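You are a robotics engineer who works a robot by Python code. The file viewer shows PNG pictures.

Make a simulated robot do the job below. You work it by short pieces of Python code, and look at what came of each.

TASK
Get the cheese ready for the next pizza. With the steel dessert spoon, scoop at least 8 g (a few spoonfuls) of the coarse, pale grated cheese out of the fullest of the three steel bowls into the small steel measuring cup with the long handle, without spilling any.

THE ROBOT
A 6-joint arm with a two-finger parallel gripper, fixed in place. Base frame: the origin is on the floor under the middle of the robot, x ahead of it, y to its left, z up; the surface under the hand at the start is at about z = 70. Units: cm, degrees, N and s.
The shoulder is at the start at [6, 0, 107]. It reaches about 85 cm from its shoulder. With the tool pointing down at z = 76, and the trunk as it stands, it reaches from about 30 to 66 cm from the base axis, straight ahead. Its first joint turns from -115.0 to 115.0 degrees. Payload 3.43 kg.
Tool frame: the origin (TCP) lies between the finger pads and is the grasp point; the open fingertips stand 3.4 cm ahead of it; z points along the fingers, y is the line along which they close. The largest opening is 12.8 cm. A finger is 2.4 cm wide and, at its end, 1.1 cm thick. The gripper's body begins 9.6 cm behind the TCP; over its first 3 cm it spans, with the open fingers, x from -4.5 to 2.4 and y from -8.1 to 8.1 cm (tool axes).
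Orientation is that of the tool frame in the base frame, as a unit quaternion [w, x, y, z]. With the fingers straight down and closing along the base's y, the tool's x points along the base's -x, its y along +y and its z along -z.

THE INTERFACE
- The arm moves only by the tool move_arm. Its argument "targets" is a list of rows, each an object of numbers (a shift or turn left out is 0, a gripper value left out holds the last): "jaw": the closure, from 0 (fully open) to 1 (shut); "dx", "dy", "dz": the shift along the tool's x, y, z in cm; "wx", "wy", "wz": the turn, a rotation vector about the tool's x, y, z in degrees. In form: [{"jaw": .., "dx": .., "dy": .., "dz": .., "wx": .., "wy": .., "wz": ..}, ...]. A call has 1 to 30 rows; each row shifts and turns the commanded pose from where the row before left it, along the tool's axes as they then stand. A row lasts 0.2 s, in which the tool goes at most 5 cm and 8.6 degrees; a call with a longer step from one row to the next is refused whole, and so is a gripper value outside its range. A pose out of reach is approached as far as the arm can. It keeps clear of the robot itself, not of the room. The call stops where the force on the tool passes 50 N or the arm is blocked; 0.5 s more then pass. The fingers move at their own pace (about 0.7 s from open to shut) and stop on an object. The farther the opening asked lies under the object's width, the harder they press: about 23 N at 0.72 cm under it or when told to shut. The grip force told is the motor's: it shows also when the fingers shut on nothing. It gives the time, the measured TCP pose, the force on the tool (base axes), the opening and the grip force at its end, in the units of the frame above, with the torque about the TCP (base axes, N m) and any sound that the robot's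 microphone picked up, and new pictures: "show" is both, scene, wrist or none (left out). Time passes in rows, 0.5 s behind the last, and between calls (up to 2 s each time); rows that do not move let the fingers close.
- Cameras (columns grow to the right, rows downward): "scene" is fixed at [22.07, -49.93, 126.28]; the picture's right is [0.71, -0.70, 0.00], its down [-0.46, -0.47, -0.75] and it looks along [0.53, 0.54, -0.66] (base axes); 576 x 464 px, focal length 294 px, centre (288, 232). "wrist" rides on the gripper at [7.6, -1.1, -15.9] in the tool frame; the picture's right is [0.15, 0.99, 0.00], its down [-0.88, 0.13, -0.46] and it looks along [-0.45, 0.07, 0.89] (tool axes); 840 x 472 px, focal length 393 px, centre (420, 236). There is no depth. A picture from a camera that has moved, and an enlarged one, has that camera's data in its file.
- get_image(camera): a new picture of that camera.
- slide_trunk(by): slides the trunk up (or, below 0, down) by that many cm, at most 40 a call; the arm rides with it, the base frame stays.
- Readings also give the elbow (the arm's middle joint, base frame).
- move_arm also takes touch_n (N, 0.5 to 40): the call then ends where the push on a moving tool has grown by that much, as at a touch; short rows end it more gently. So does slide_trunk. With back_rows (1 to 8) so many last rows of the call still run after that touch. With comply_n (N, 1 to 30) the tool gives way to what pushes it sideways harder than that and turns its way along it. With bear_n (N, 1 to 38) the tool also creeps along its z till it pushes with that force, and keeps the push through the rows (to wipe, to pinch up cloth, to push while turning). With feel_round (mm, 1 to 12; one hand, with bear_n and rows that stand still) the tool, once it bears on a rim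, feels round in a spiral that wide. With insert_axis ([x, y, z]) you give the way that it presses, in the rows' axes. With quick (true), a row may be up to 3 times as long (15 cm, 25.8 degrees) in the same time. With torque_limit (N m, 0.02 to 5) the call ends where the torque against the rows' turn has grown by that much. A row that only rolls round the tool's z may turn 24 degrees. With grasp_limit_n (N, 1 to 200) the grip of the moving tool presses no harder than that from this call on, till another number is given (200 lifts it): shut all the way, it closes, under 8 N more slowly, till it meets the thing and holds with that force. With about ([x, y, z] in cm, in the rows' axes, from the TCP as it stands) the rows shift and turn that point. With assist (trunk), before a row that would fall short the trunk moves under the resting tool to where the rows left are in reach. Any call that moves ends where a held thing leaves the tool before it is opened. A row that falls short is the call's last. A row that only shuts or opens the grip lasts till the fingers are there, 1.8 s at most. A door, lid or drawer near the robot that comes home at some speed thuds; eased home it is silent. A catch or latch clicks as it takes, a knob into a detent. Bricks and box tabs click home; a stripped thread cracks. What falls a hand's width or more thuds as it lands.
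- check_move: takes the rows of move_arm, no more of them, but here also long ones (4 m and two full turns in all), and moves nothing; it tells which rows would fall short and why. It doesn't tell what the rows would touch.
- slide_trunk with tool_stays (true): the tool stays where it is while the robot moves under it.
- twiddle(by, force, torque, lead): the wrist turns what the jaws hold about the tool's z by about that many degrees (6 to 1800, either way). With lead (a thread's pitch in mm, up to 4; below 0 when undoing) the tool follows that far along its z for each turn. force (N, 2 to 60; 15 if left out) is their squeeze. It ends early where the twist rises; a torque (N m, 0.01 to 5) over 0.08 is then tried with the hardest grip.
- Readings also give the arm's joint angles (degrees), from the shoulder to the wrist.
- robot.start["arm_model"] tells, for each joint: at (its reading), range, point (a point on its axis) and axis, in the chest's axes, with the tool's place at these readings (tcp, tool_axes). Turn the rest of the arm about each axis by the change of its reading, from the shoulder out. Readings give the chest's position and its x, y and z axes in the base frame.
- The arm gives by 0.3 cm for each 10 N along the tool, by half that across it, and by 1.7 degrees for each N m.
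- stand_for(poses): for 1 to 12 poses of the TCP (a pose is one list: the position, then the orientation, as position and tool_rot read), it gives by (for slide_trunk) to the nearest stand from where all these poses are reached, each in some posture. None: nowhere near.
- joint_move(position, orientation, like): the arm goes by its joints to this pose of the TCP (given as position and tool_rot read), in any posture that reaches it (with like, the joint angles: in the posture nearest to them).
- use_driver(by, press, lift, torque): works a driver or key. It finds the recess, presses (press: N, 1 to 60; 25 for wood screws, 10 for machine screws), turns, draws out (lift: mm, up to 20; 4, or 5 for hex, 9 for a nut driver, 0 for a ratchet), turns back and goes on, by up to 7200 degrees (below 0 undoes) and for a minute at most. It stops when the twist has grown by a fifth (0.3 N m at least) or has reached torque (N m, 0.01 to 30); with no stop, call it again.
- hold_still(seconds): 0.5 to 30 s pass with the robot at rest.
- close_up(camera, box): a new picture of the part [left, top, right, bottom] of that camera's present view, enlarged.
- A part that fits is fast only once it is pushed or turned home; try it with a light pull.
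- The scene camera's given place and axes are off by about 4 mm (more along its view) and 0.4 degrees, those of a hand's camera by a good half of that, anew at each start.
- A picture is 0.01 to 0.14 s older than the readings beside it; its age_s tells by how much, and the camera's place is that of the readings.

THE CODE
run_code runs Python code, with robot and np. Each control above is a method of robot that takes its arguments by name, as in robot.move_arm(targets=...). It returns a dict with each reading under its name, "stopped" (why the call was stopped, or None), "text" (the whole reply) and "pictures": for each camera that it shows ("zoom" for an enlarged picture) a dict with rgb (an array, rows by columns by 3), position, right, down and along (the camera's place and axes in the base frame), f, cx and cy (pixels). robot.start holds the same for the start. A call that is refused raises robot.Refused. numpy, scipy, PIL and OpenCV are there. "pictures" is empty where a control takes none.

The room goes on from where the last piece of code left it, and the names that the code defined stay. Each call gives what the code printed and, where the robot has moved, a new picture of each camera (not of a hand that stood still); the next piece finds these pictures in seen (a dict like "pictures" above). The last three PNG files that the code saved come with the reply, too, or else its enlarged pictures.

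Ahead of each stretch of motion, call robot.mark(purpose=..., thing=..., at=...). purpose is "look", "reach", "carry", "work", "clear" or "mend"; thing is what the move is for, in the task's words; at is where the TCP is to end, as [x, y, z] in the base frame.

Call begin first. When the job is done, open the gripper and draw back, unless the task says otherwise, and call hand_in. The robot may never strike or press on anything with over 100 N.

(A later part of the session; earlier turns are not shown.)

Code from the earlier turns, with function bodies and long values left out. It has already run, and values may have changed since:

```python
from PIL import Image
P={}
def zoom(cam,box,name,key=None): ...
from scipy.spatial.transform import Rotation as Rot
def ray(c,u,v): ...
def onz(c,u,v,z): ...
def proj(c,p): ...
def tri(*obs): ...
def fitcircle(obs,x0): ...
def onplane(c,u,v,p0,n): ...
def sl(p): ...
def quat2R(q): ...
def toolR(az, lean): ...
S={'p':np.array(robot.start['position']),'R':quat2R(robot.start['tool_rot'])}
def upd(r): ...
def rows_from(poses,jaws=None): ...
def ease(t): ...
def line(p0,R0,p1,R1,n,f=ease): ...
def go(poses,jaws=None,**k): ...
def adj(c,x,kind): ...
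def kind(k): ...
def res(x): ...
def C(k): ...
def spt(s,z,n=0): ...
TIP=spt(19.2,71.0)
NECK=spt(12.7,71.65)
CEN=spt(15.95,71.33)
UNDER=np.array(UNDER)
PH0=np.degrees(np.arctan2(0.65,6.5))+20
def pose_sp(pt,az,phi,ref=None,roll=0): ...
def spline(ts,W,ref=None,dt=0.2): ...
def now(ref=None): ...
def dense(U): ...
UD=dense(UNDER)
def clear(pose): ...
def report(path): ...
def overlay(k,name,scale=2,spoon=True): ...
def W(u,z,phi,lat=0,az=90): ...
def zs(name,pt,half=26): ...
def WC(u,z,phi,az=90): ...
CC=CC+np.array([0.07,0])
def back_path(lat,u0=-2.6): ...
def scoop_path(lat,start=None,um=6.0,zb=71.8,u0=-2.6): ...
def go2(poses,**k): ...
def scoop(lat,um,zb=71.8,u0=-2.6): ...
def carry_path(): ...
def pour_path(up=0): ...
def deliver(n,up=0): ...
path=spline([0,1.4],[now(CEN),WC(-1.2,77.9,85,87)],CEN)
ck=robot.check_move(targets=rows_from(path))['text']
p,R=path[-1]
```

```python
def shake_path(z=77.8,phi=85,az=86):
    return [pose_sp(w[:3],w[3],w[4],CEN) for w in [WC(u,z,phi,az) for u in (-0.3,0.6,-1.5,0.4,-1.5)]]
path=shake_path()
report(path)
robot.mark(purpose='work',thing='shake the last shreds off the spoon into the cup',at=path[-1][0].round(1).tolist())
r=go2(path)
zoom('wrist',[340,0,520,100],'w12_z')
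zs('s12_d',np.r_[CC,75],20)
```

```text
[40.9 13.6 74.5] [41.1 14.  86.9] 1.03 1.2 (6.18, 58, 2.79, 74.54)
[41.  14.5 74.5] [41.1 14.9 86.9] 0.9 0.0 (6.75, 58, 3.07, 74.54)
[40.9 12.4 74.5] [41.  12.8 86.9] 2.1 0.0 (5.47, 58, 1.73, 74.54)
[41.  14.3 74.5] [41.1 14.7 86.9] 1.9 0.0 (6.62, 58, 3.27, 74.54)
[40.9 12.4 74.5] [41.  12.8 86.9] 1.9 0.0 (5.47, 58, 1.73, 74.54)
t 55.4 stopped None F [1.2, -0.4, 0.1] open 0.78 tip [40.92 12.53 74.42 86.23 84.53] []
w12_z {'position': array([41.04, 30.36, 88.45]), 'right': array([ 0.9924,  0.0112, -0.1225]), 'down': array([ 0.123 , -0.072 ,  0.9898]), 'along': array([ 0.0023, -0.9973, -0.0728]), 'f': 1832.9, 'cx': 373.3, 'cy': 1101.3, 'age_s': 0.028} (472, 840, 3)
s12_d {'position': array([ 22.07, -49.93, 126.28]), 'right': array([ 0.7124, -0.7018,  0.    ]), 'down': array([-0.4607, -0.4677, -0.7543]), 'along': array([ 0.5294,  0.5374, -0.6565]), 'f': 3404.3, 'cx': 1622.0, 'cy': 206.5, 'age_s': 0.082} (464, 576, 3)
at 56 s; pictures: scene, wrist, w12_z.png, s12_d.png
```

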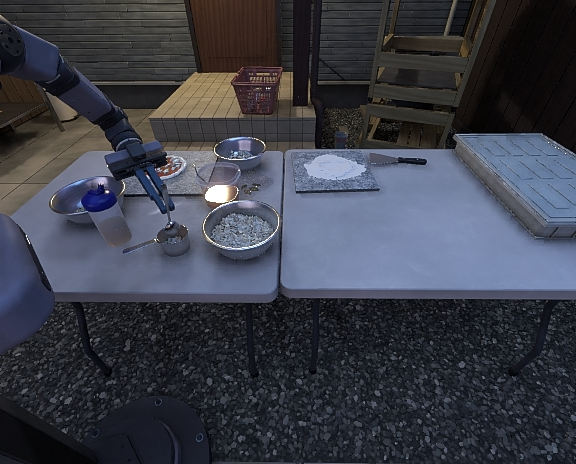

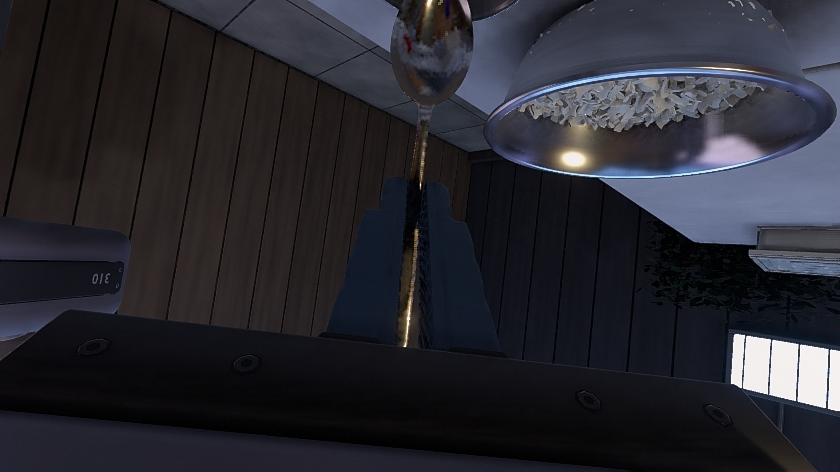

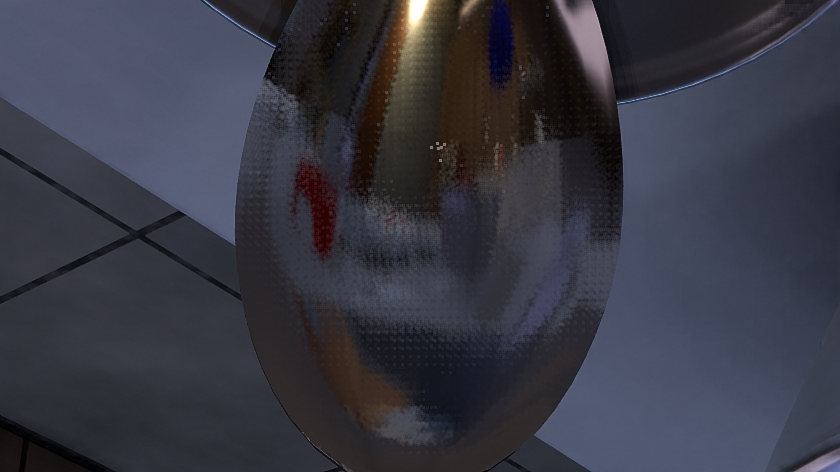

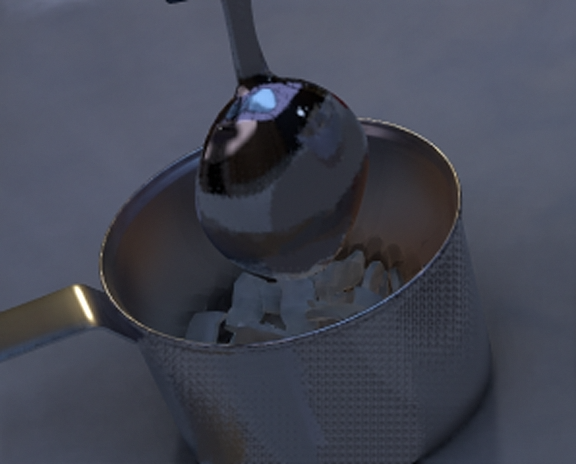

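```python
def back_path(lat,u0=-2.6):
    w=now()
    return spline([0,0.9,1.7,2.4,3.2],[w,[w[0]+0.6,w[1]-0.2,79.0,w[3]+1,w[4]-14],[47.5+lat*0.3,8.2,80.6,89,58],[53.2+lat*0.8,2.0,79.6,90,50],W(u0,75.8,48,lat)])
b=back_path(-2.0,-3.0)
print([clear(q)[::2] for q in b])
sp=scoop_path(-2.0,W(-3.0,75.8,48,-2.0),um=5.9,zb=71.5,u0=-3.0)
print([clear(q)[0] for q in sp])
if min(clear(q)[0] for q in sp)>0.7:
    scoop(-2.0,5.9,71.5,-3.0)
    zs('s13_c',S['p']+S['R']@CEN+np.array([0,1,0.5]),18)
    zoom('wrist',[300,0,560,146],'w13_z')
```

```text
[(5.45, 1.94), (5.58, 2.48), (5.97, 3.36), (6.44, 4.2), (6.42, 4.6), (5.46, 4.7), (4.19, 5.19), (3.28, 6.25), (3.17, 7.52), (4.02, 9.3), (5.51, 11.25), (6.05, 12.74), (5.43, 13.67), (4.24, 14.48), (3.16, 15.14), (2.75, 15.42)]
[2.8, 2.89, 2.95, 2.43, 1.97, 1.81, 1.3, 0.98, 0.92, 1.11, 1.27, 1.26, 1.21, 1.11, 0.98, 0.88, 0.98, 1.15, 1.25, 1.3, 1.36, 1.46, 1.54, 1.6, 1.62, 1.61, 1.58, 1.54, 1.47, 1.46]
t 59.1 stopped None F [0.9, -0.4, -0.3] open 0.78 tip [53.36 -1.03 75.91 89.52 48.55] []
min clearance 0.88
t 66.3 stopped None F [0.2, -0.5, -0.4] open 0.77 tip [54.7   7.36 83.75 90.36 -8.24] []
s13_c {'position': array([ 22.07, -49.93, 126.28]), 'right': array([ 0.7124, -0.7018,  0.    ]), 'down': array([-0.4607, -0.4677, -0.7543]), 'along': array([ 0.5294,  0.5374, -0.6565]), 'f': 3782.5, 'cx': 1039.4, 'cy': 657.3, 'age_s': 0.082} (464, 576, 3)
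w13_z {'position': array([ 53.71,  -7.59, 100.98]), 'right': array([0.9882, 0.1277, 0.084 ]), 'down': array([ 0.1366, -0.9845, -0.1106]), 'along': array([ 0.0687,  0.1207, -0.9903]), 'f': 1269.0, 'cx': 387.7, 'cy': 762.5, 'age_s': 0.027} (472, 840, 3)
at 67 s; pictures: scene, wrist, s13_c.png, w13_z.png
```

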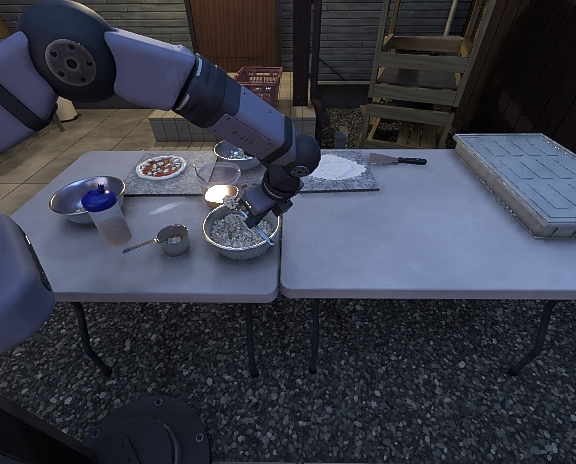

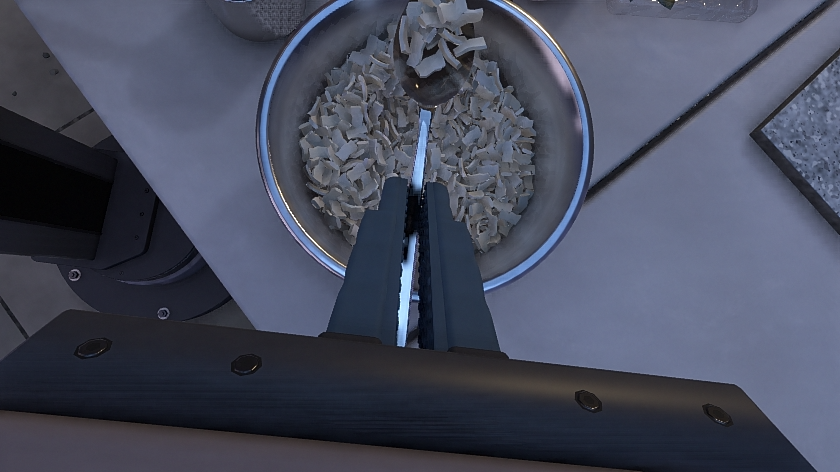

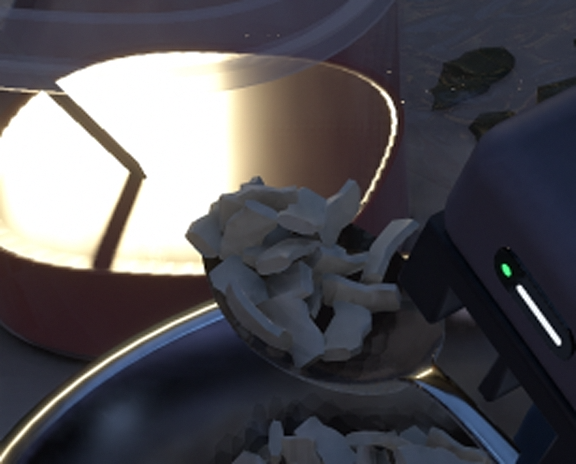

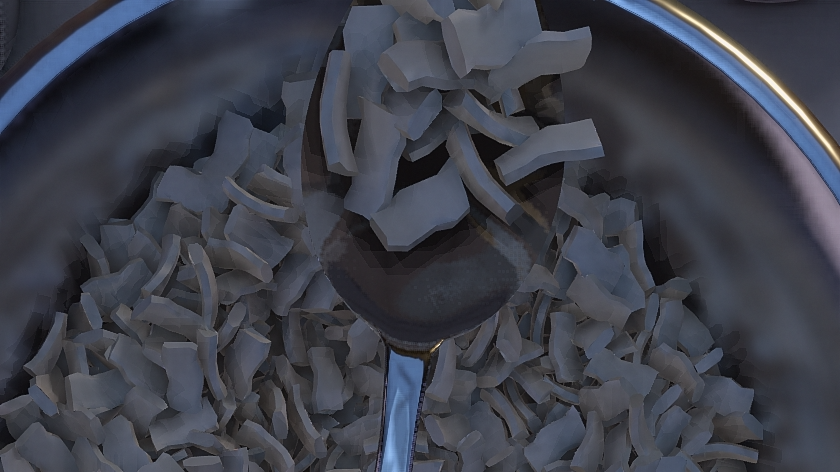

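```python
w=now(CEN)
path=[pose_sp([w[0]+dx,w[1],w[2]],w[3],w[4],CEN) for dx in (0.6,-0.6,0.6,-0.6,0)]
robot.mark(purpose='work',thing='settle the spoonful over the cheese bowl',at=path[-1][0].round(1).tolist())
r=go2(path)
zs('s14_c',S['p']+S['R']@CEN+np.array([0,1,0.5]),18)
zoom('wrist',[300,0,560,146],'w14_z')
zs('s14_h',S['p']+S['R']@np.array([2,0,3.]),45)
overlay('s14_h','s14_h')
```

```text
t 68.1 stopped None F [-1.2, -1.0, -1.0] open 0.77 tip [54.65  7.34 83.89 90.38 -8.42] []
s14_c {'position': array([ 22.07, -49.93, 126.28]), 'right': array([ 0.7124, -0.7018,  0.    ]), 'down': array([-0.4607, -0.4677, -0.7543]), 'along': array([ 0.5294,  0.5374, -0.6565]), 'f': 3782.5, 'cx': 1042.0, 'cy': 661.2, 'age_s': 0.058} (464, 576, 3)
w14_z {'position': array([ 53.89,  -7.72, 101.03]), 'right': array([0.9886, 0.1279, 0.0794]), 'down': array([ 0.1367, -0.9837, -0.117 ]), 'along': array([ 0.0632,  0.1265, -0.9899]), 'f': 1269.0, 'cx': 387.7, 'cy': 762.5, 'age_s': 0.038} (472, 840, 3)
s14_h {'position': array([ 22.07, -49.93, 126.28]), 'right': array([ 0.7124, -0.7018,  0.    ]), 'down': array([-0.4607, -0.4677, -0.7543]), 'along': array([ 0.5294,  0.5374, -0.6565]), 'f': 1513.0, 'cx': 498.9, 'cy': 318.6, 'age_s': 0.058} (464, 576, 3)
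at 68 s; pictures: scene, wrist, s14_c.png, w14_z.png, s14_h.png
```

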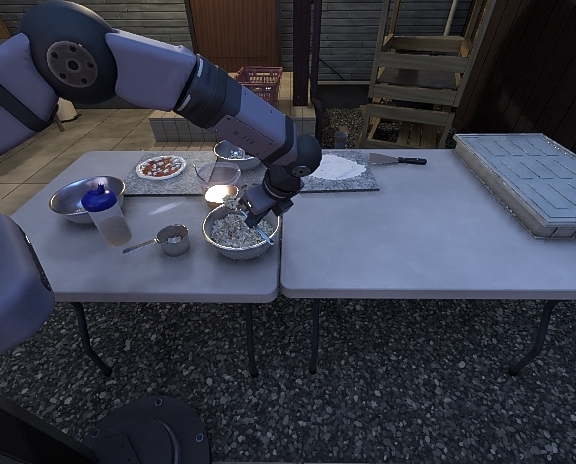

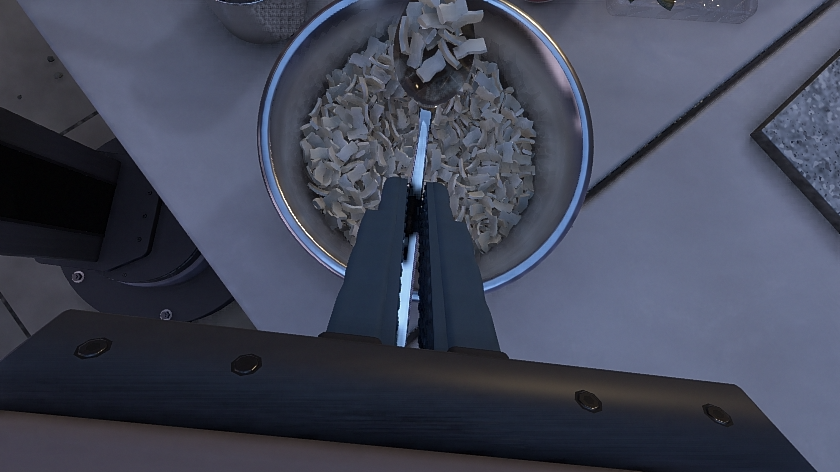

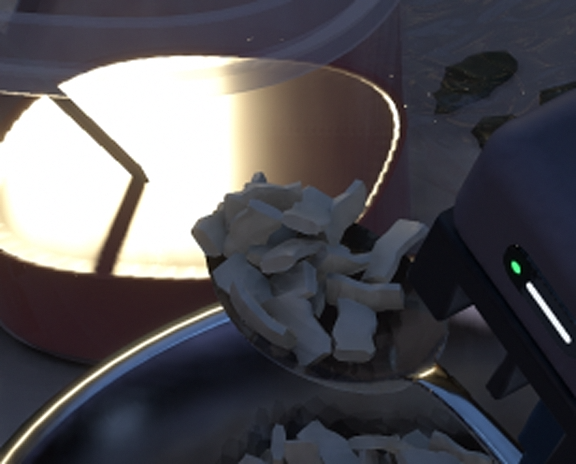

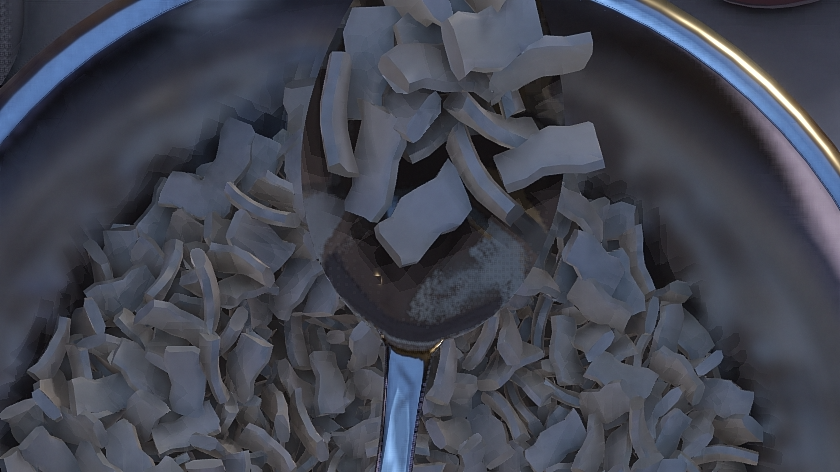

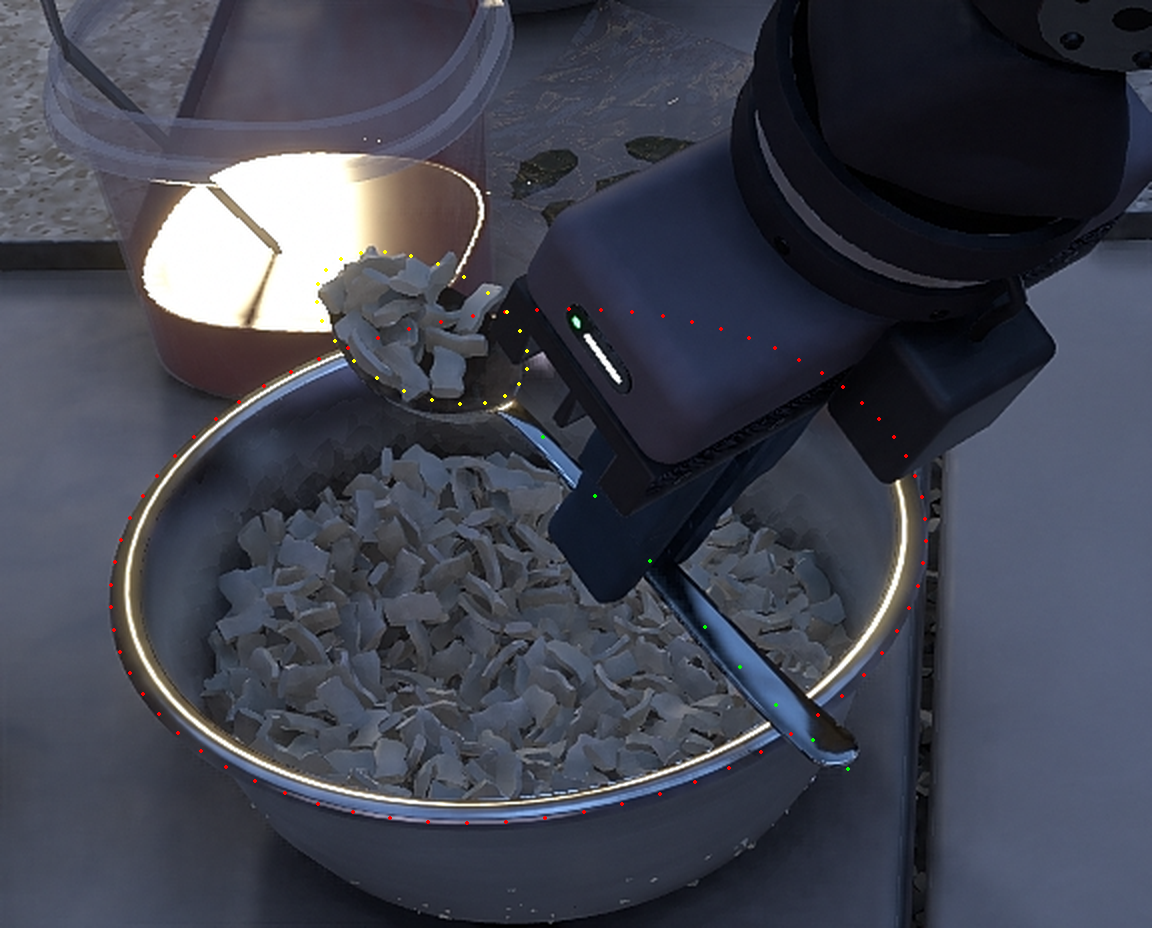

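```python
def slip(deg,piv=np.array([-0.5,0,2.6])):
    global TIP,CEN,NECK,UNDER,UD,PH0
    M=Rot.from_rotvec([0,-np.radians(deg),0]).as_matrix()
    f=lambda v:(v-piv)@M.T+piv
    TIP,CEN,NECK=f(TIP),f(CEN),f(NECK)
    U=UNDER.copy();U[:14]=f(U[:14]);U[18:]=f(U[18:]);UNDER=U;UD=dense(UNDER);PH0+=deg
print(TIP);slip(2.8);print(TIP)
TIP[1]=CEN[1]=NECK[1]=0.0
zs('s14_h',S['p']+S['R']@np.array([2,0,3.]),45);overlay('s14_h','o1')
def carry_path():
    w=now(CEN)
    return spline([0,1.4,2.4,3.2,4.4],[w,[50.6,6.5,83.5,90,-7],[45.4,9.9,82.9,90,-6],[42.2,11.9,80.7,90,-4],WC(-1.0,77.6,3)],CEN)
def pour_path(up=0):
    return spline([0,1.0,2.0,3.0,4.0],[now(CEN),WC(-1.3,76.4,20,89),WC(-1.4,76.1+up*.6,40,88),WC(-1.35,76.7+up,61,87),WC(-1.2,77.7+up*.5,86,86)],CEN)
print([clear(q)[::2] for q in carry_path()])
path=carry_path()
robot.mark(purpose='carry',thing='spoonful of cheese to the measuring cup',at=path[-1][0].round(1).tolist())
r=go2(path)
zoom('wrist',[300,0,560,146],'w15_z')
print([clear(q)[2] for q in pour_path()])
```

```text
[10.39897657 -0.1         6.66843284]
[10.18722268 -0.1         7.19598819]
s14_h {'position': array([ 22.07, -49.93, 126.28]), 'right': array([ 0.7124, -0.7018,  0.    ]), 'down': array([-0.4607, -0.4677, -0.7543]), 'along': array([ 0.5294,  0.5374, -0.6565]), 'f': 1513.0, 'cx': 498.9, 'cy': 318.6, 'age_s': 0.058} (464, 576, 3)
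[(1.68, 13.59), (1.67, 13.28), (1.67, 12.82), (1.65, 12.25), (1.63, 11.61), (1.62, 10.95), (1.61, 10.3), (1.58, 9.57), (1.55, 8.74), (1.53, 7.91), (1.55, 7.16), (1.62, 6.58), (1.77, 6.03), (1.69, 5.39), (1.37, 4.73), (1.48, 4.21), (1.71, 3.72), (2.03, 3.17), (2.39, 2.63), (2.71, 2.16), (2.94, 1.84), (3.02, 1.73)]
t 73.2 stopped None F [0.0, 0.1, -0.2] open 0.77 tip [40.92 15.95 77.31 89.84  3.19] []
w15_z {'position': array([39.79,  3.62, 97.1 ]), 'right': array([0.9897, 0.1289, 0.0632]), 'down': array([ 0.1267, -0.9913,  0.0369]), 'along': array([ 0.0675, -0.0285, -0.9973]), 'f': 1269.0, 'cx': 387.7, 'cy': 762.5, 'age_s': 0.029} (472, 840, 3)
[1.59, 1.42, 1.23, 1.06, 0.98, 0.98, 0.96, 0.97, 0.98, 1.02, 1.12, 1.25, 1.39, 1.51, 1.59, 1.71, 1.84, 1.89, 1.9, 1.92]
at 73 s; pictures: scene, wrist, s14_h.png, o1.png, w15_z.png
```

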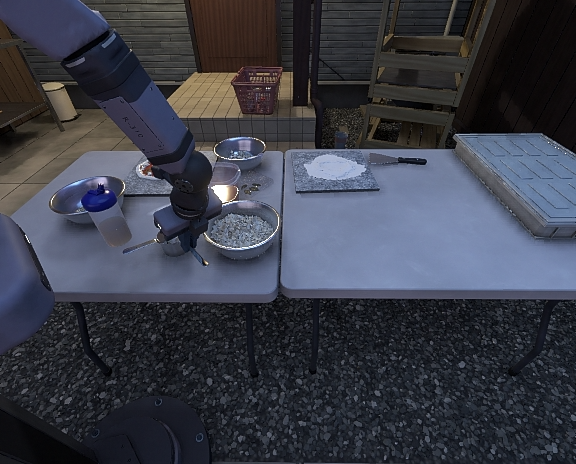

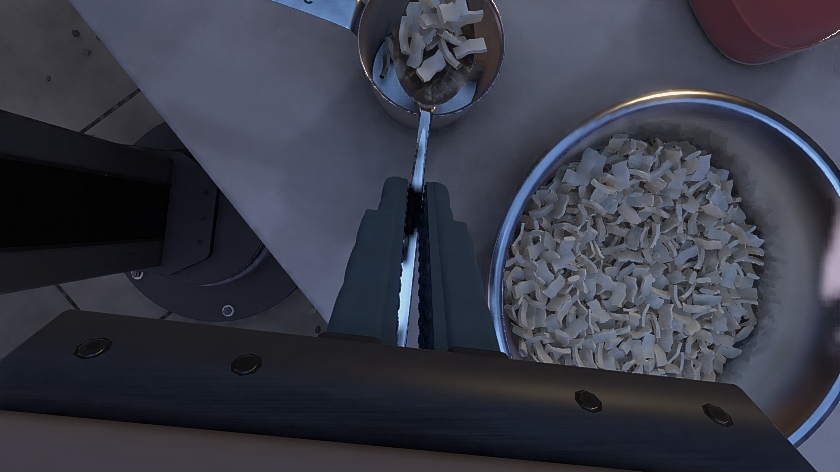

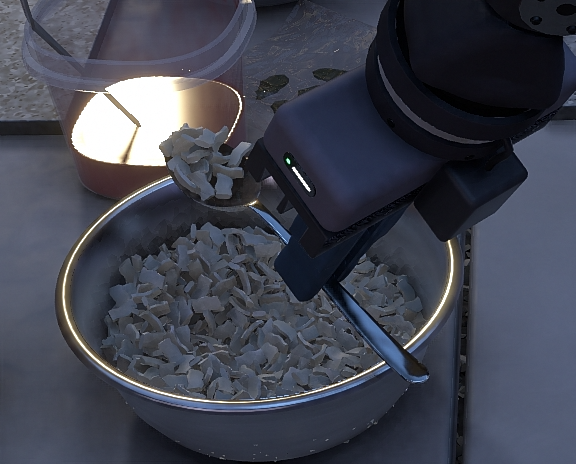

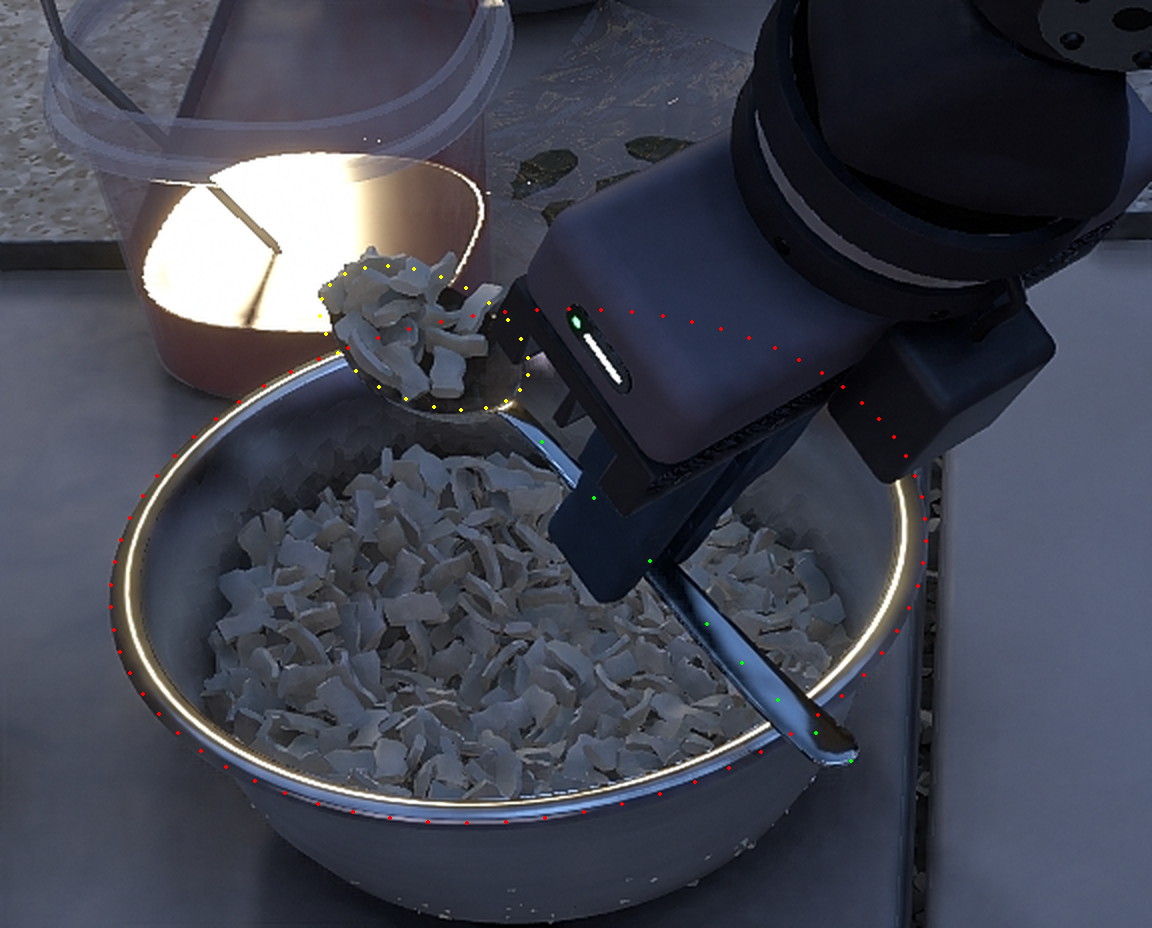

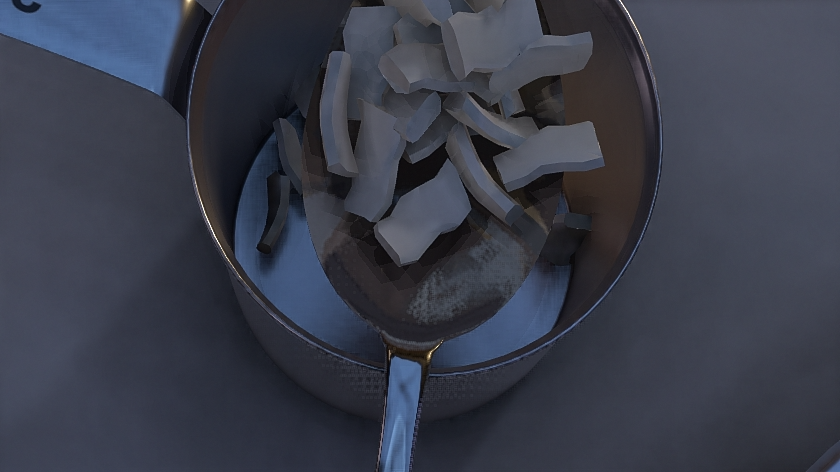

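```python
def pour_path(up=0):
    return spline([0,1.0,2.0,3.0,4.0],[now(CEN),WC(-1.35,76.4,20,89),WC(-1.65,76.35+up*.6,40,88),WC(-2.0,77.1+up,61,87),WC(-1.7,77.8+up*.5,87,86)],CEN)
path=pour_path()
print([clear(q)[2] for q in path])
p,R=path[-1]
print('cam low',p+R@np.array([11,-3,-14]),'body',p+R@np.array([2.4,-8.1,-9.6]))
robot.mark(purpose='work',thing='tip the cheese into the measuring cup',at=path[-1][0].round(1).tolist())
r=go2(path)
zoom('wrist',[340,0,520,100],'w16_z')
zs('s16_d',np.r_[CC,75],24)
```

```text
[1.58, 1.39, 1.18, 1.01, 0.95, 0.96, 0.99, 0.98, 0.99, 1.03, 1.06, 1.12, 1.16, 1.21, 1.29, 1.37, 1.43, 1.45, 1.5, 1.52]
cam low [39.15565598 30.77649279 84.92255384] body [33.49286501 22.90630284 89.95474108]
t 77.8 stopped None F [0.1, -0.4, -0.9] open 0.77 tip [40.84 12.15 74.47 86.23 86.97] []
w16_z {'position': array([41.18, 30.41, 88.7 ]), 'right': array([ 0.9921,  0.0099, -0.1246]), 'down': array([ 0.125 , -0.0807,  0.9889]), 'along': array([-0.0003, -0.9967, -0.0813]), 'f': 1832.9, 'cx': 373.3, 'cy': 1101.3, 'age_s': 0.053} (472, 840, 3)
s16_d {'position': array([ 22.07, -49.93, 126.28]), 'right': array([ 0.7124, -0.7018,  0.    ]), 'down': array([-0.4607, -0.4677, -0.7543]), 'along': array([ 0.5294,  0.5374, -0.6565]), 'f': 2836.9, 'cx': 1399.2, 'cy': 210.7, 'age_s': 0.041} (464, 576, 3)
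at 78 s; pictures: scene, wrist, w16_z.png, s16_d.png
```

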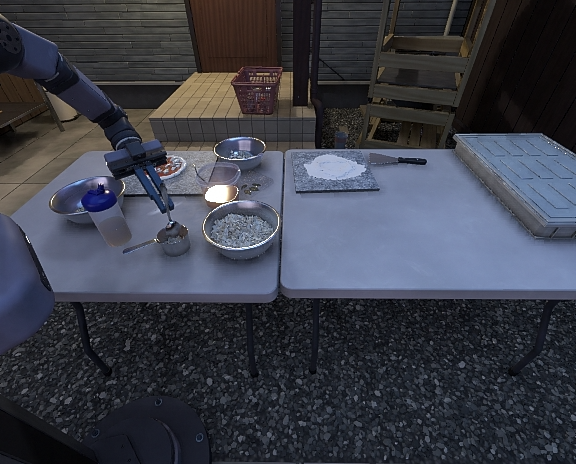

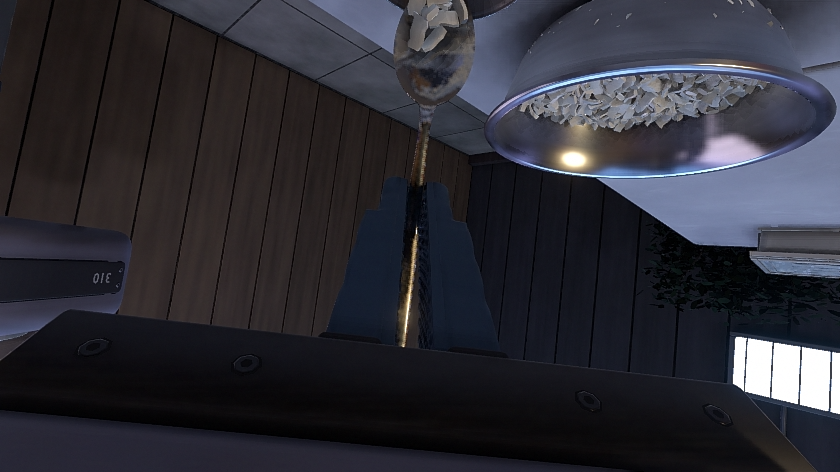

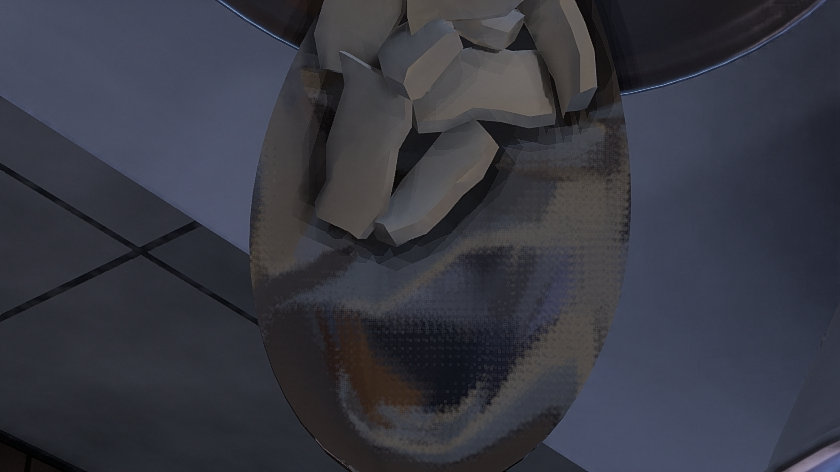

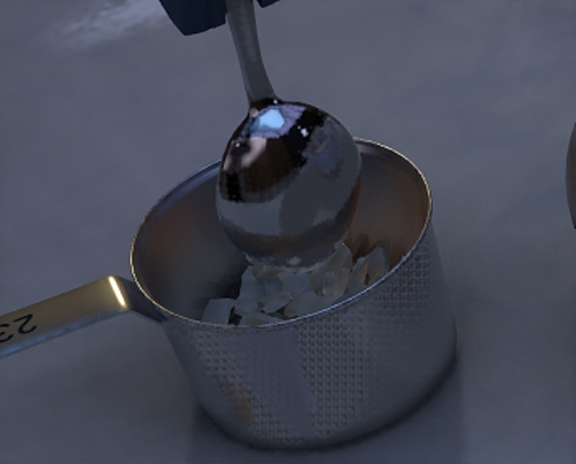

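```python
def shake_path(z=77.7,phi=87,az=86):
    return [pose_sp(w[:3],w[3],w[4],CEN) for w in [WC(u,z,phi,az) for u in (-0.9,0.0,-1.8,-0.1,-1.8)]]
path=shake_path()
print([clear(q)[2] for q in path])
robot.mark(purpose='work',thing='shake the last shreds off the spoon into the cup',at=path[-1][0].round(1).tolist())
r=go2(path)
zoom('wrist',[340,0,520,100],'w17_z')
zs('s17_d',np.r_[CC,75],24)
```

```text
[2.17, 3.0, 1.38, 2.9, 1.38]
t 79.4 stopped None F [-0.5, 0.5, -0.8] open 0.77 tip [40.87 11.88 74.46 85.65 86.97] []
w17_z {'position': array([41.28, 30.28, 88.76]), 'right': array([ 0.9921,  0.0018, -0.1262]), 'down': array([ 0.1259, -0.0809,  0.9888]), 'along': array([-0.0085, -0.9967, -0.0805]), 'f': 1832.9, 'cx': 373.3, 'cy': 1101.3, 'age_s': 0.051} (472, 840, 3)
s17_d {'position': array([ 22.07, -49.93, 126.28]), 'right': array([ 0.7124, -0.7018,  0.    ]), 'down': array([-0.4607, -0.4677, -0.7543]), 'along': array([ 0.5294,  0.5374, -0.6565]), 'f': 2836.9, 'cx': 1399.2, 'cy': 210.7, 'age_s': 0.105} (464, 576, 3)
at 79 s; pictures: scene, wrist, w17_z.png, s17_d.png
```

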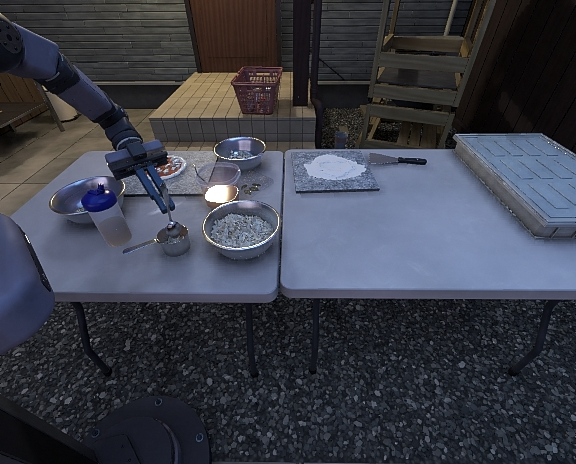

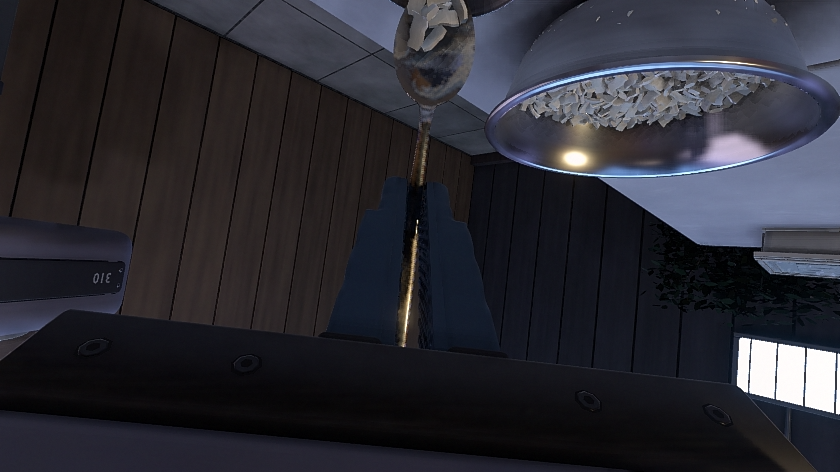

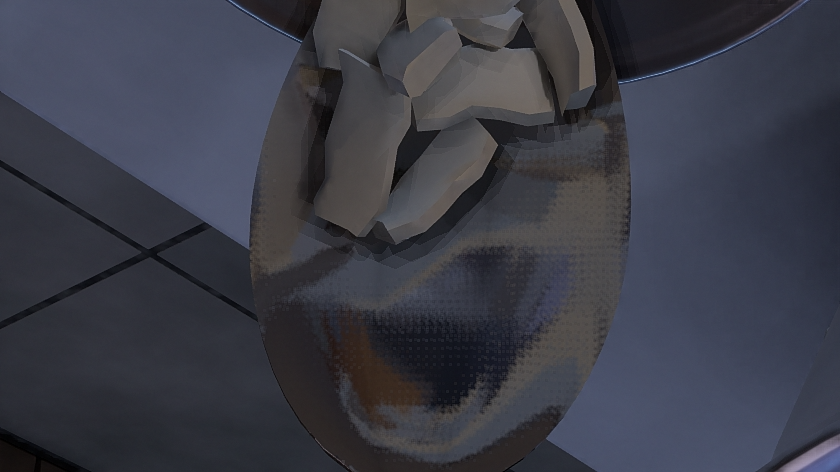

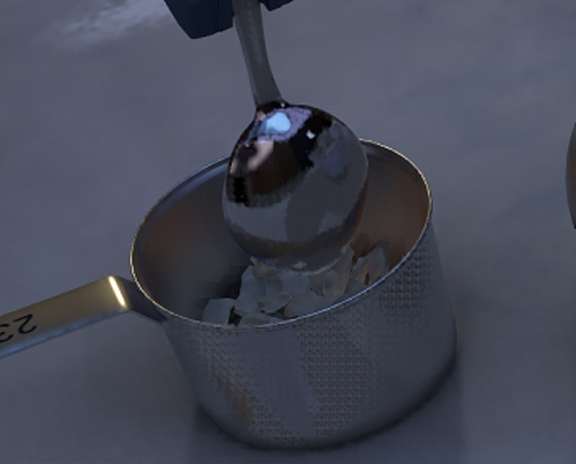

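```python
BOT=np.array([31.6,28.5])
def handpts(p,R):
    body=np.array([[x,y,z] for x in(-2.4,2.4) for y in np.linspace(-8.1,8.1,9) for z in(-9.6,-12,-14.5)])
    cam=np.array([[x,y,z] for x in(6,11) for y in(-3.5,1.5) for z in(-14,-20)])
    return p+np.vstack([body,cam])@R.T
def botclear(pose):
    Q=handpts(*pose)
    r=np.linalg.norm(Q[:,:2]-BOT,axis=1)
    d1=np.hypot(np.maximum(r-4.4,0),np.maximum(Q[:,2]-85.3,0))
    r=np.linalg.norm(Q[:,:2]-[32.4,27.6],axis=1)
    d2=np.hypot(np.maximum(r-1.2,0),np.maximum(Q[:,2]-87.7,0))
    return round(float(min(d1.min(),d2.min())),1),round(float(Q[:,2].min()),1)
for az in (82,76,70):
    for phi in (100,106,112):
        w=WC(-0.8,77.6,phi,az);q=pose_sp(w[:3],az,phi,CEN)
        print(az,phi,botclear(q),clear(q)[2],(q[0]+q[1]@TIP).round(1),robot.check_move(targets=rows_from([q]))['text'][:200])
print('bottle cap',fitcircle([(C('w0'),[(435,30),(445,85),(480,115),(520,119),(560,97),(588,50)]),(C('s_left'),[(189,330),(205,350),(240,350),(270,325)])],[31.5,28.5,82,4])[0])
```

```text
82 100 (1.2, 80.3) 1.97 [40.8 12.3 74.4] every row is in reach
82 106 (0.4, 78.3) 1.8 [40.7 12.  74.5] would fall short: row 1 (row 1: joint 5 at its end (1 is at the shoulder); short by 0.8 cm and 3.0 degrees; no clear posture reaches the last pose from here; it does with the tool turned by [15.0, -2.
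82 112 (0.0, 76.2) 1.59 [40.7 11.6 74.6] would fall short: row 1 (row 1: joint 5 at its end (1 is at the shoulder); short by 1.8 cm and 9.0 degrees; no clear posture reaches the last pose from here; it does with the tool turned by [10.0, -3.
76 100 (1.8, 80.3) 1.97 [40.6 12.3 74.4] would fall short: row 1 (row 1: joint 5 at its end (1 is at the shoulder); short by 0.4 cm and 2.0 degrees; no clear posture reaches the last pose from here; it does with the tool turned by [15.0, -4.
76 106 (0.5, 78.3) 1.8 [40.6 12.  74.5] would fall short: row 1 (row 1: joint 5 at its end (1 is at the shoulder); short by 1.3 cm and 6.0 degrees; no clear posture reaches the last pose from here; it does with the tool turned by [10.0, -5.
76 112 (0.5, 76.2) 1.59 [40.5 11.7 74.6] would fall short: row 1 (row 1: joint 5 at its end (1 is at the shoulder); short by 2.2 cm and 12.0 degrees; no clear posture reaches the last pose from here; it does with the tool turned by [29.0, -7
70 100 (2.4, 80.3) 1.97 [40.5 12.4 74.4] would fall short: row 1 (row 1: joint 5 at its end (1 is at the shoulder); short by 0.8 cm and 5.0 degrees; no clear posture reaches the last pose from here; it does with the tool turned by [14.0, -5.
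70 106 (1.8, 78.3) 1.8 [40.4 12.  74.5] would fall short: row 1 (row 1: joint 5 at its end (1 is at the shoulder); short by 1.7 cm and 10.0 degrees; no clear posture reaches the last pose from here; it does with the tool turned by [28.0, -1
70 112 (2.1, 76.2) 1.59 [40.3 11.7 74.6] would fall short: row 1 (row 1: joint 5 at its end (1 is at the shoulder); short by 2.6 cm and 14.0 degrees; no clear posture reaches the last pose from here; it does with the tool turned by [19.0, -9
bottle cap [30.46 28.58 83.14  4.22]
at 79 s; pictures: scene, wrist
```

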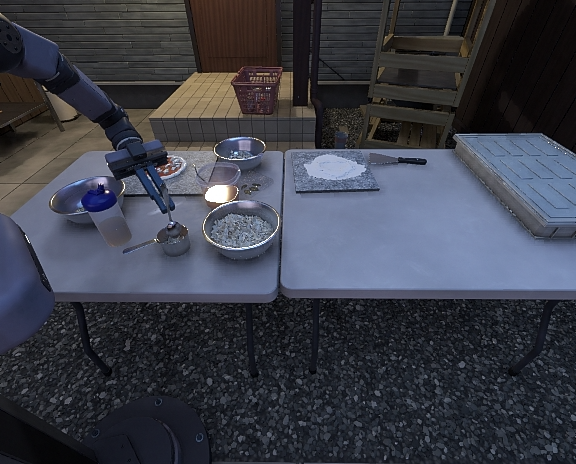

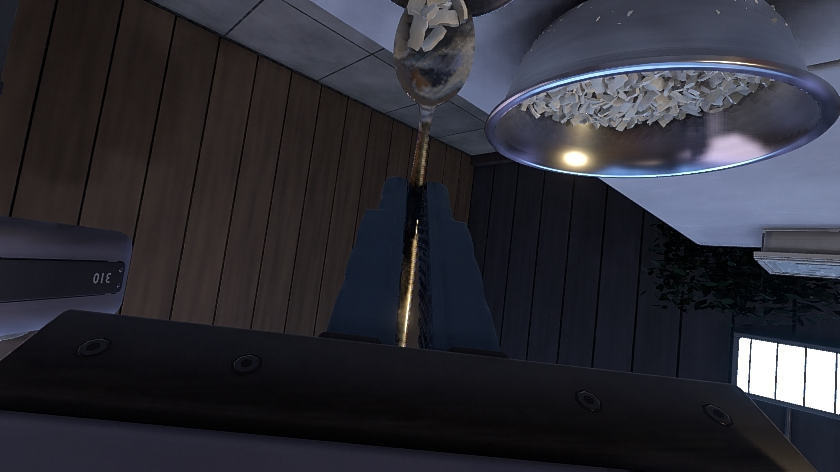

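```python
BOT=np.array([30.8,28.5])
def pose_c(u,z,phi,az,side,lat=0):
    w=WC(u,z,phi,az);a=np.radians(az);d=np.array([np.cos(a),np.sin(a),0])
    R=Rot.from_rotvec(np.radians(side)*d).as_matrix()@toolR(az,PH0-phi)
    return np.array(w[:3])+lat*np.array([d[1],-d[0],0])-R@CEN,R
for az in (88,94,100):
  for side in (15,25):
    for phi in (102,108,114):
        q=pose_c(-0.6,77.4,phi,az,side,0.3)
        t=robot.check_move(targets=rows_from([q]))['text']
        print(az,side,phi,botclear(q),clear(q)[2],(q[0]+q[1]@TIP).round(1),t[:20],t[60:125] if 'short' in t else '')
```

```text
88 15 102 (2.9, 79.0) 2.07 [40.4 12.4 74.3] would fall short: ro the shoulder); short by 0.4 cm and 2.0 degrees; no clear posture 
88 15 108 (1.8, 77.0) 1.9 [40.4 12.1 74.4] would fall short: ro the shoulder); short by 1.4 cm and 7.0 degrees; no clear posture 
88 15 114 (0.4, 75.0) 1.69 [40.4 11.7 74.5] would fall short: ro the shoulder); short by 2.3 cm and 12.0 degrees; no clear posture
88 25 102 (4.9, 78.6) 2.02 [39.9 12.4 74.5] would fall short: ro the shoulder); short by 1.5 cm and 7.0 degrees; no clear posture 
88 25 108 (3.5, 76.7) 1.83 [39.9 12.1 74.6] would fall short: ro the shoulder); short by 2.2 cm and 11.0 degrees; no clear posture
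88 25 114 (2.1, 74.8) 1.65 [39.9 11.7 74.7] would fall short: ro the shoulder); short by 3.0 cm and 15.0 degrees; no clear posture
94 15 102 (1.8, 79.0) 2.07 [40.5 12.3 74.3] every row is in reac 
94 15 108 (1.1, 77.0) 1.9 [40.6 12.  74.4] would fall short: ro the shoulder); short by 0.5 cm and 2.0 degrees; no clear posture 
94 15 114 (0.1, 75.0) 1.69 [40.6 11.7 74.5] would fall short: ro the shoulder); short by 1.6 cm and 8.0 degrees; no clear posture 
94 25 102 (3.6, 78.6) 2.02 [40.  12.3 74.5] would fall short: ro the shoulder); short by 0.6 cm and 2.0 degrees; no clear posture 
94 25 108 (2.7, 76.7) 1.83 [40.1 12.  74.6] would fall short: ro the shoulder); short by 1.4 cm and 7.0 degrees; no clear posture 
94 25 114 (1.1, 74.8) 1.65 [40.1 11.7 74.7] would fall short: ro the shoulder); short by 2.3 cm and 12.0 degrees; no clear posture
100 15 102 (1.2, 79.0) 2.07 [40.7 12.3 74.3] every row is in reac 
100 15 108 (0.0, 77.0) 1.9 [40.8 12.  74.4] every row is in reac 
100 15 114 (0.0, 75.0) 1.69 [40.8 11.7 74.5] every row is in reac 
100 25 102 (1.7, 78.6) 2.02 [40.2 12.2 74.5] every row is in reac 
100 25 108 (1.0, 76.7) 1.83 [40.3 11.9 74.6] every row is in reac 
100 25 114 (0.3, 74.8) 1.65 [40.4 11.6 74.7] would fall short: ro the shoulder); short by 1.1 cm and 6.0 degrees; no clear posture
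at 79 s; pictures: scene, wrist
```

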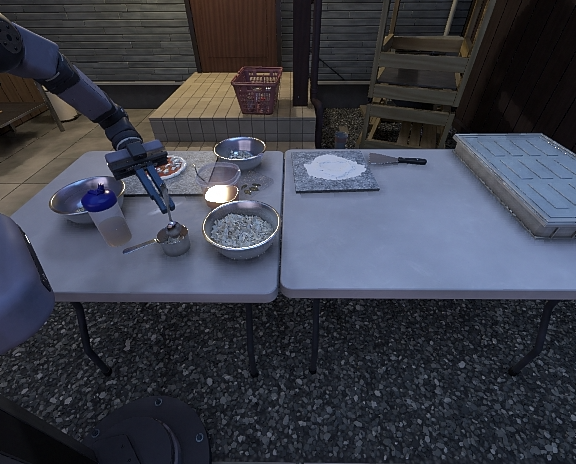

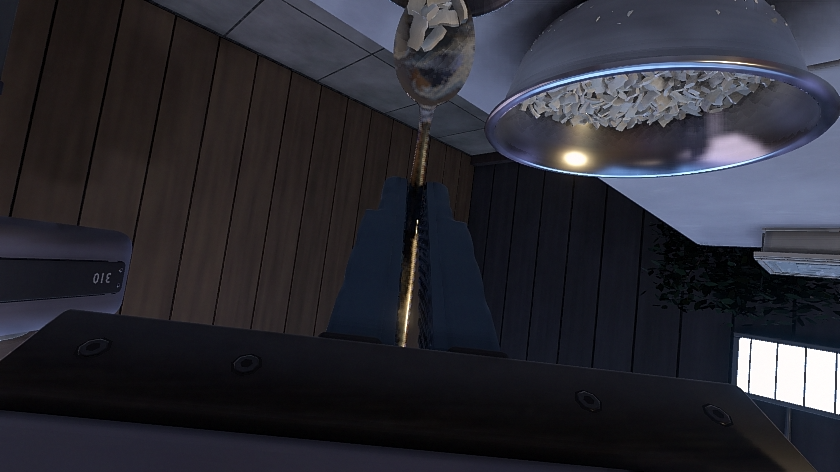

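```python
for az,side,phi in [(95,22,101),(96,22,102),(96,25,102),(97,25,103),(95,20,102)]:
    q=pose_c(-0.9,77.3,phi,az,side,0.6)
    print(az,side,phi,botclear(q),clear(q)[2],(q[0]+q[1]@TIP).round(1),robot.check_move(targets=rows_from([q]))['text'][:20])
def line_ref(q,n,ref):
    a=S['p']+S['R']@ref;b=q[0]+q[1]@ref
    return [(p-R@ref,R) for p,R in line(a,S['R'],b,q[1],n)]
q=pose_c(-0.9,77.3,101,95,22,0.6)
path=line_ref(q,9,CEN)
print([(botclear(x)[0],clear(x)[2]) for x in path])
ck=robot.check_move(targets=rows_from(path))['text'];print(ck)
if 'every row' in ck:
    robot.mark(purpose='work',thing='tip the cheese into the measuring cup',at=path[-1][0].round(1).tolist())
    r=go(path,touch_n=6) if False else go(path)
    zoom('wrist',[340,0,520,100],'w18_z')
    zs('s18_d',np.r_[CC,75],24)
```

```text
95 22 101 (3.4, 79.0) 1.8 [40.5 12.1 74.3] every row is in reac
96 22 102 (3.0, 78.6) 1.78 [40.5 12.  74.3] every row is in reac
96 25 102 (3.1, 78.5) 1.78 [40.4 12.  74.4] every row is in reac
97 25 103 (2.7, 78.2) 1.75 [40.4 11.9 74.4] every row is in reac
95 20 102 (2.9, 78.7) 1.77 [40.6 12.  74.3] every row is in reac
[(3.9, 1.29), (3.8, 1.33), (3.6, 1.4), (3.5, 1.48), (3.4, 1.57), (3.4, 1.66), (3.4, 1.73), (3.4, 1.78), (3.4, 1.8)]
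every row is in reach
t: 81.4
position: [44.78, 16.42, 85.36]
tool_rot: [0.323, 0.45, 0.66, -0.507]
wrist_force: [-0.2, 1.0, -0.9]
moment: [0.02, 0.0, 0.0]
opening: 0.77
gripper_force: 23.1
joint angles: [-45.8, 82.7, 0.0, 43.1, -45.4, 114.3, 119.9]
elbow: [26.92, 21.41, 107.25]
joints allow a turn about the tool's z of: [50.0, -290.0]
trunk travel left (down, up): [-75.0, 24.0]
chest position: [0.03, -0.03, 107.05]
chest axes: [[1.0, 0.0, -0.0002], [0.0, 1.0, -0.0001], [0.0002, 0.0001, 1.0]]
w18_z {'position': array([41.14, 33.53, 83.39]), 'right': array([ 0.8561,  0.1199, -0.5028]), 'down': array([0.4725, 0.2129, 0.8552]), 'along': array([ 0.2096, -0.9696,  0.1256]), 'f': 1832.9, 'cx': 373.3, 'cy': 1101.3, 'age_s': 0.03} (472, 840, 3)
s18_d {'position': array([ 22.07, -49.93, 126.28]), 'right': array([ 0.7124, -0.7018,  0.    ]), 'down': array([-0.4607, -0.4677, -0.7543]), 'along': array([ 0.5294,  0.5374, -0.6565]), 'f': 2836.9, 'cx': 1399.2, 'cy': 210.7, 'age_s': 0.051} (464, 576, 3)
at 82 s; pictures: scene, wrist, w18_z.png, s18_d.png
```

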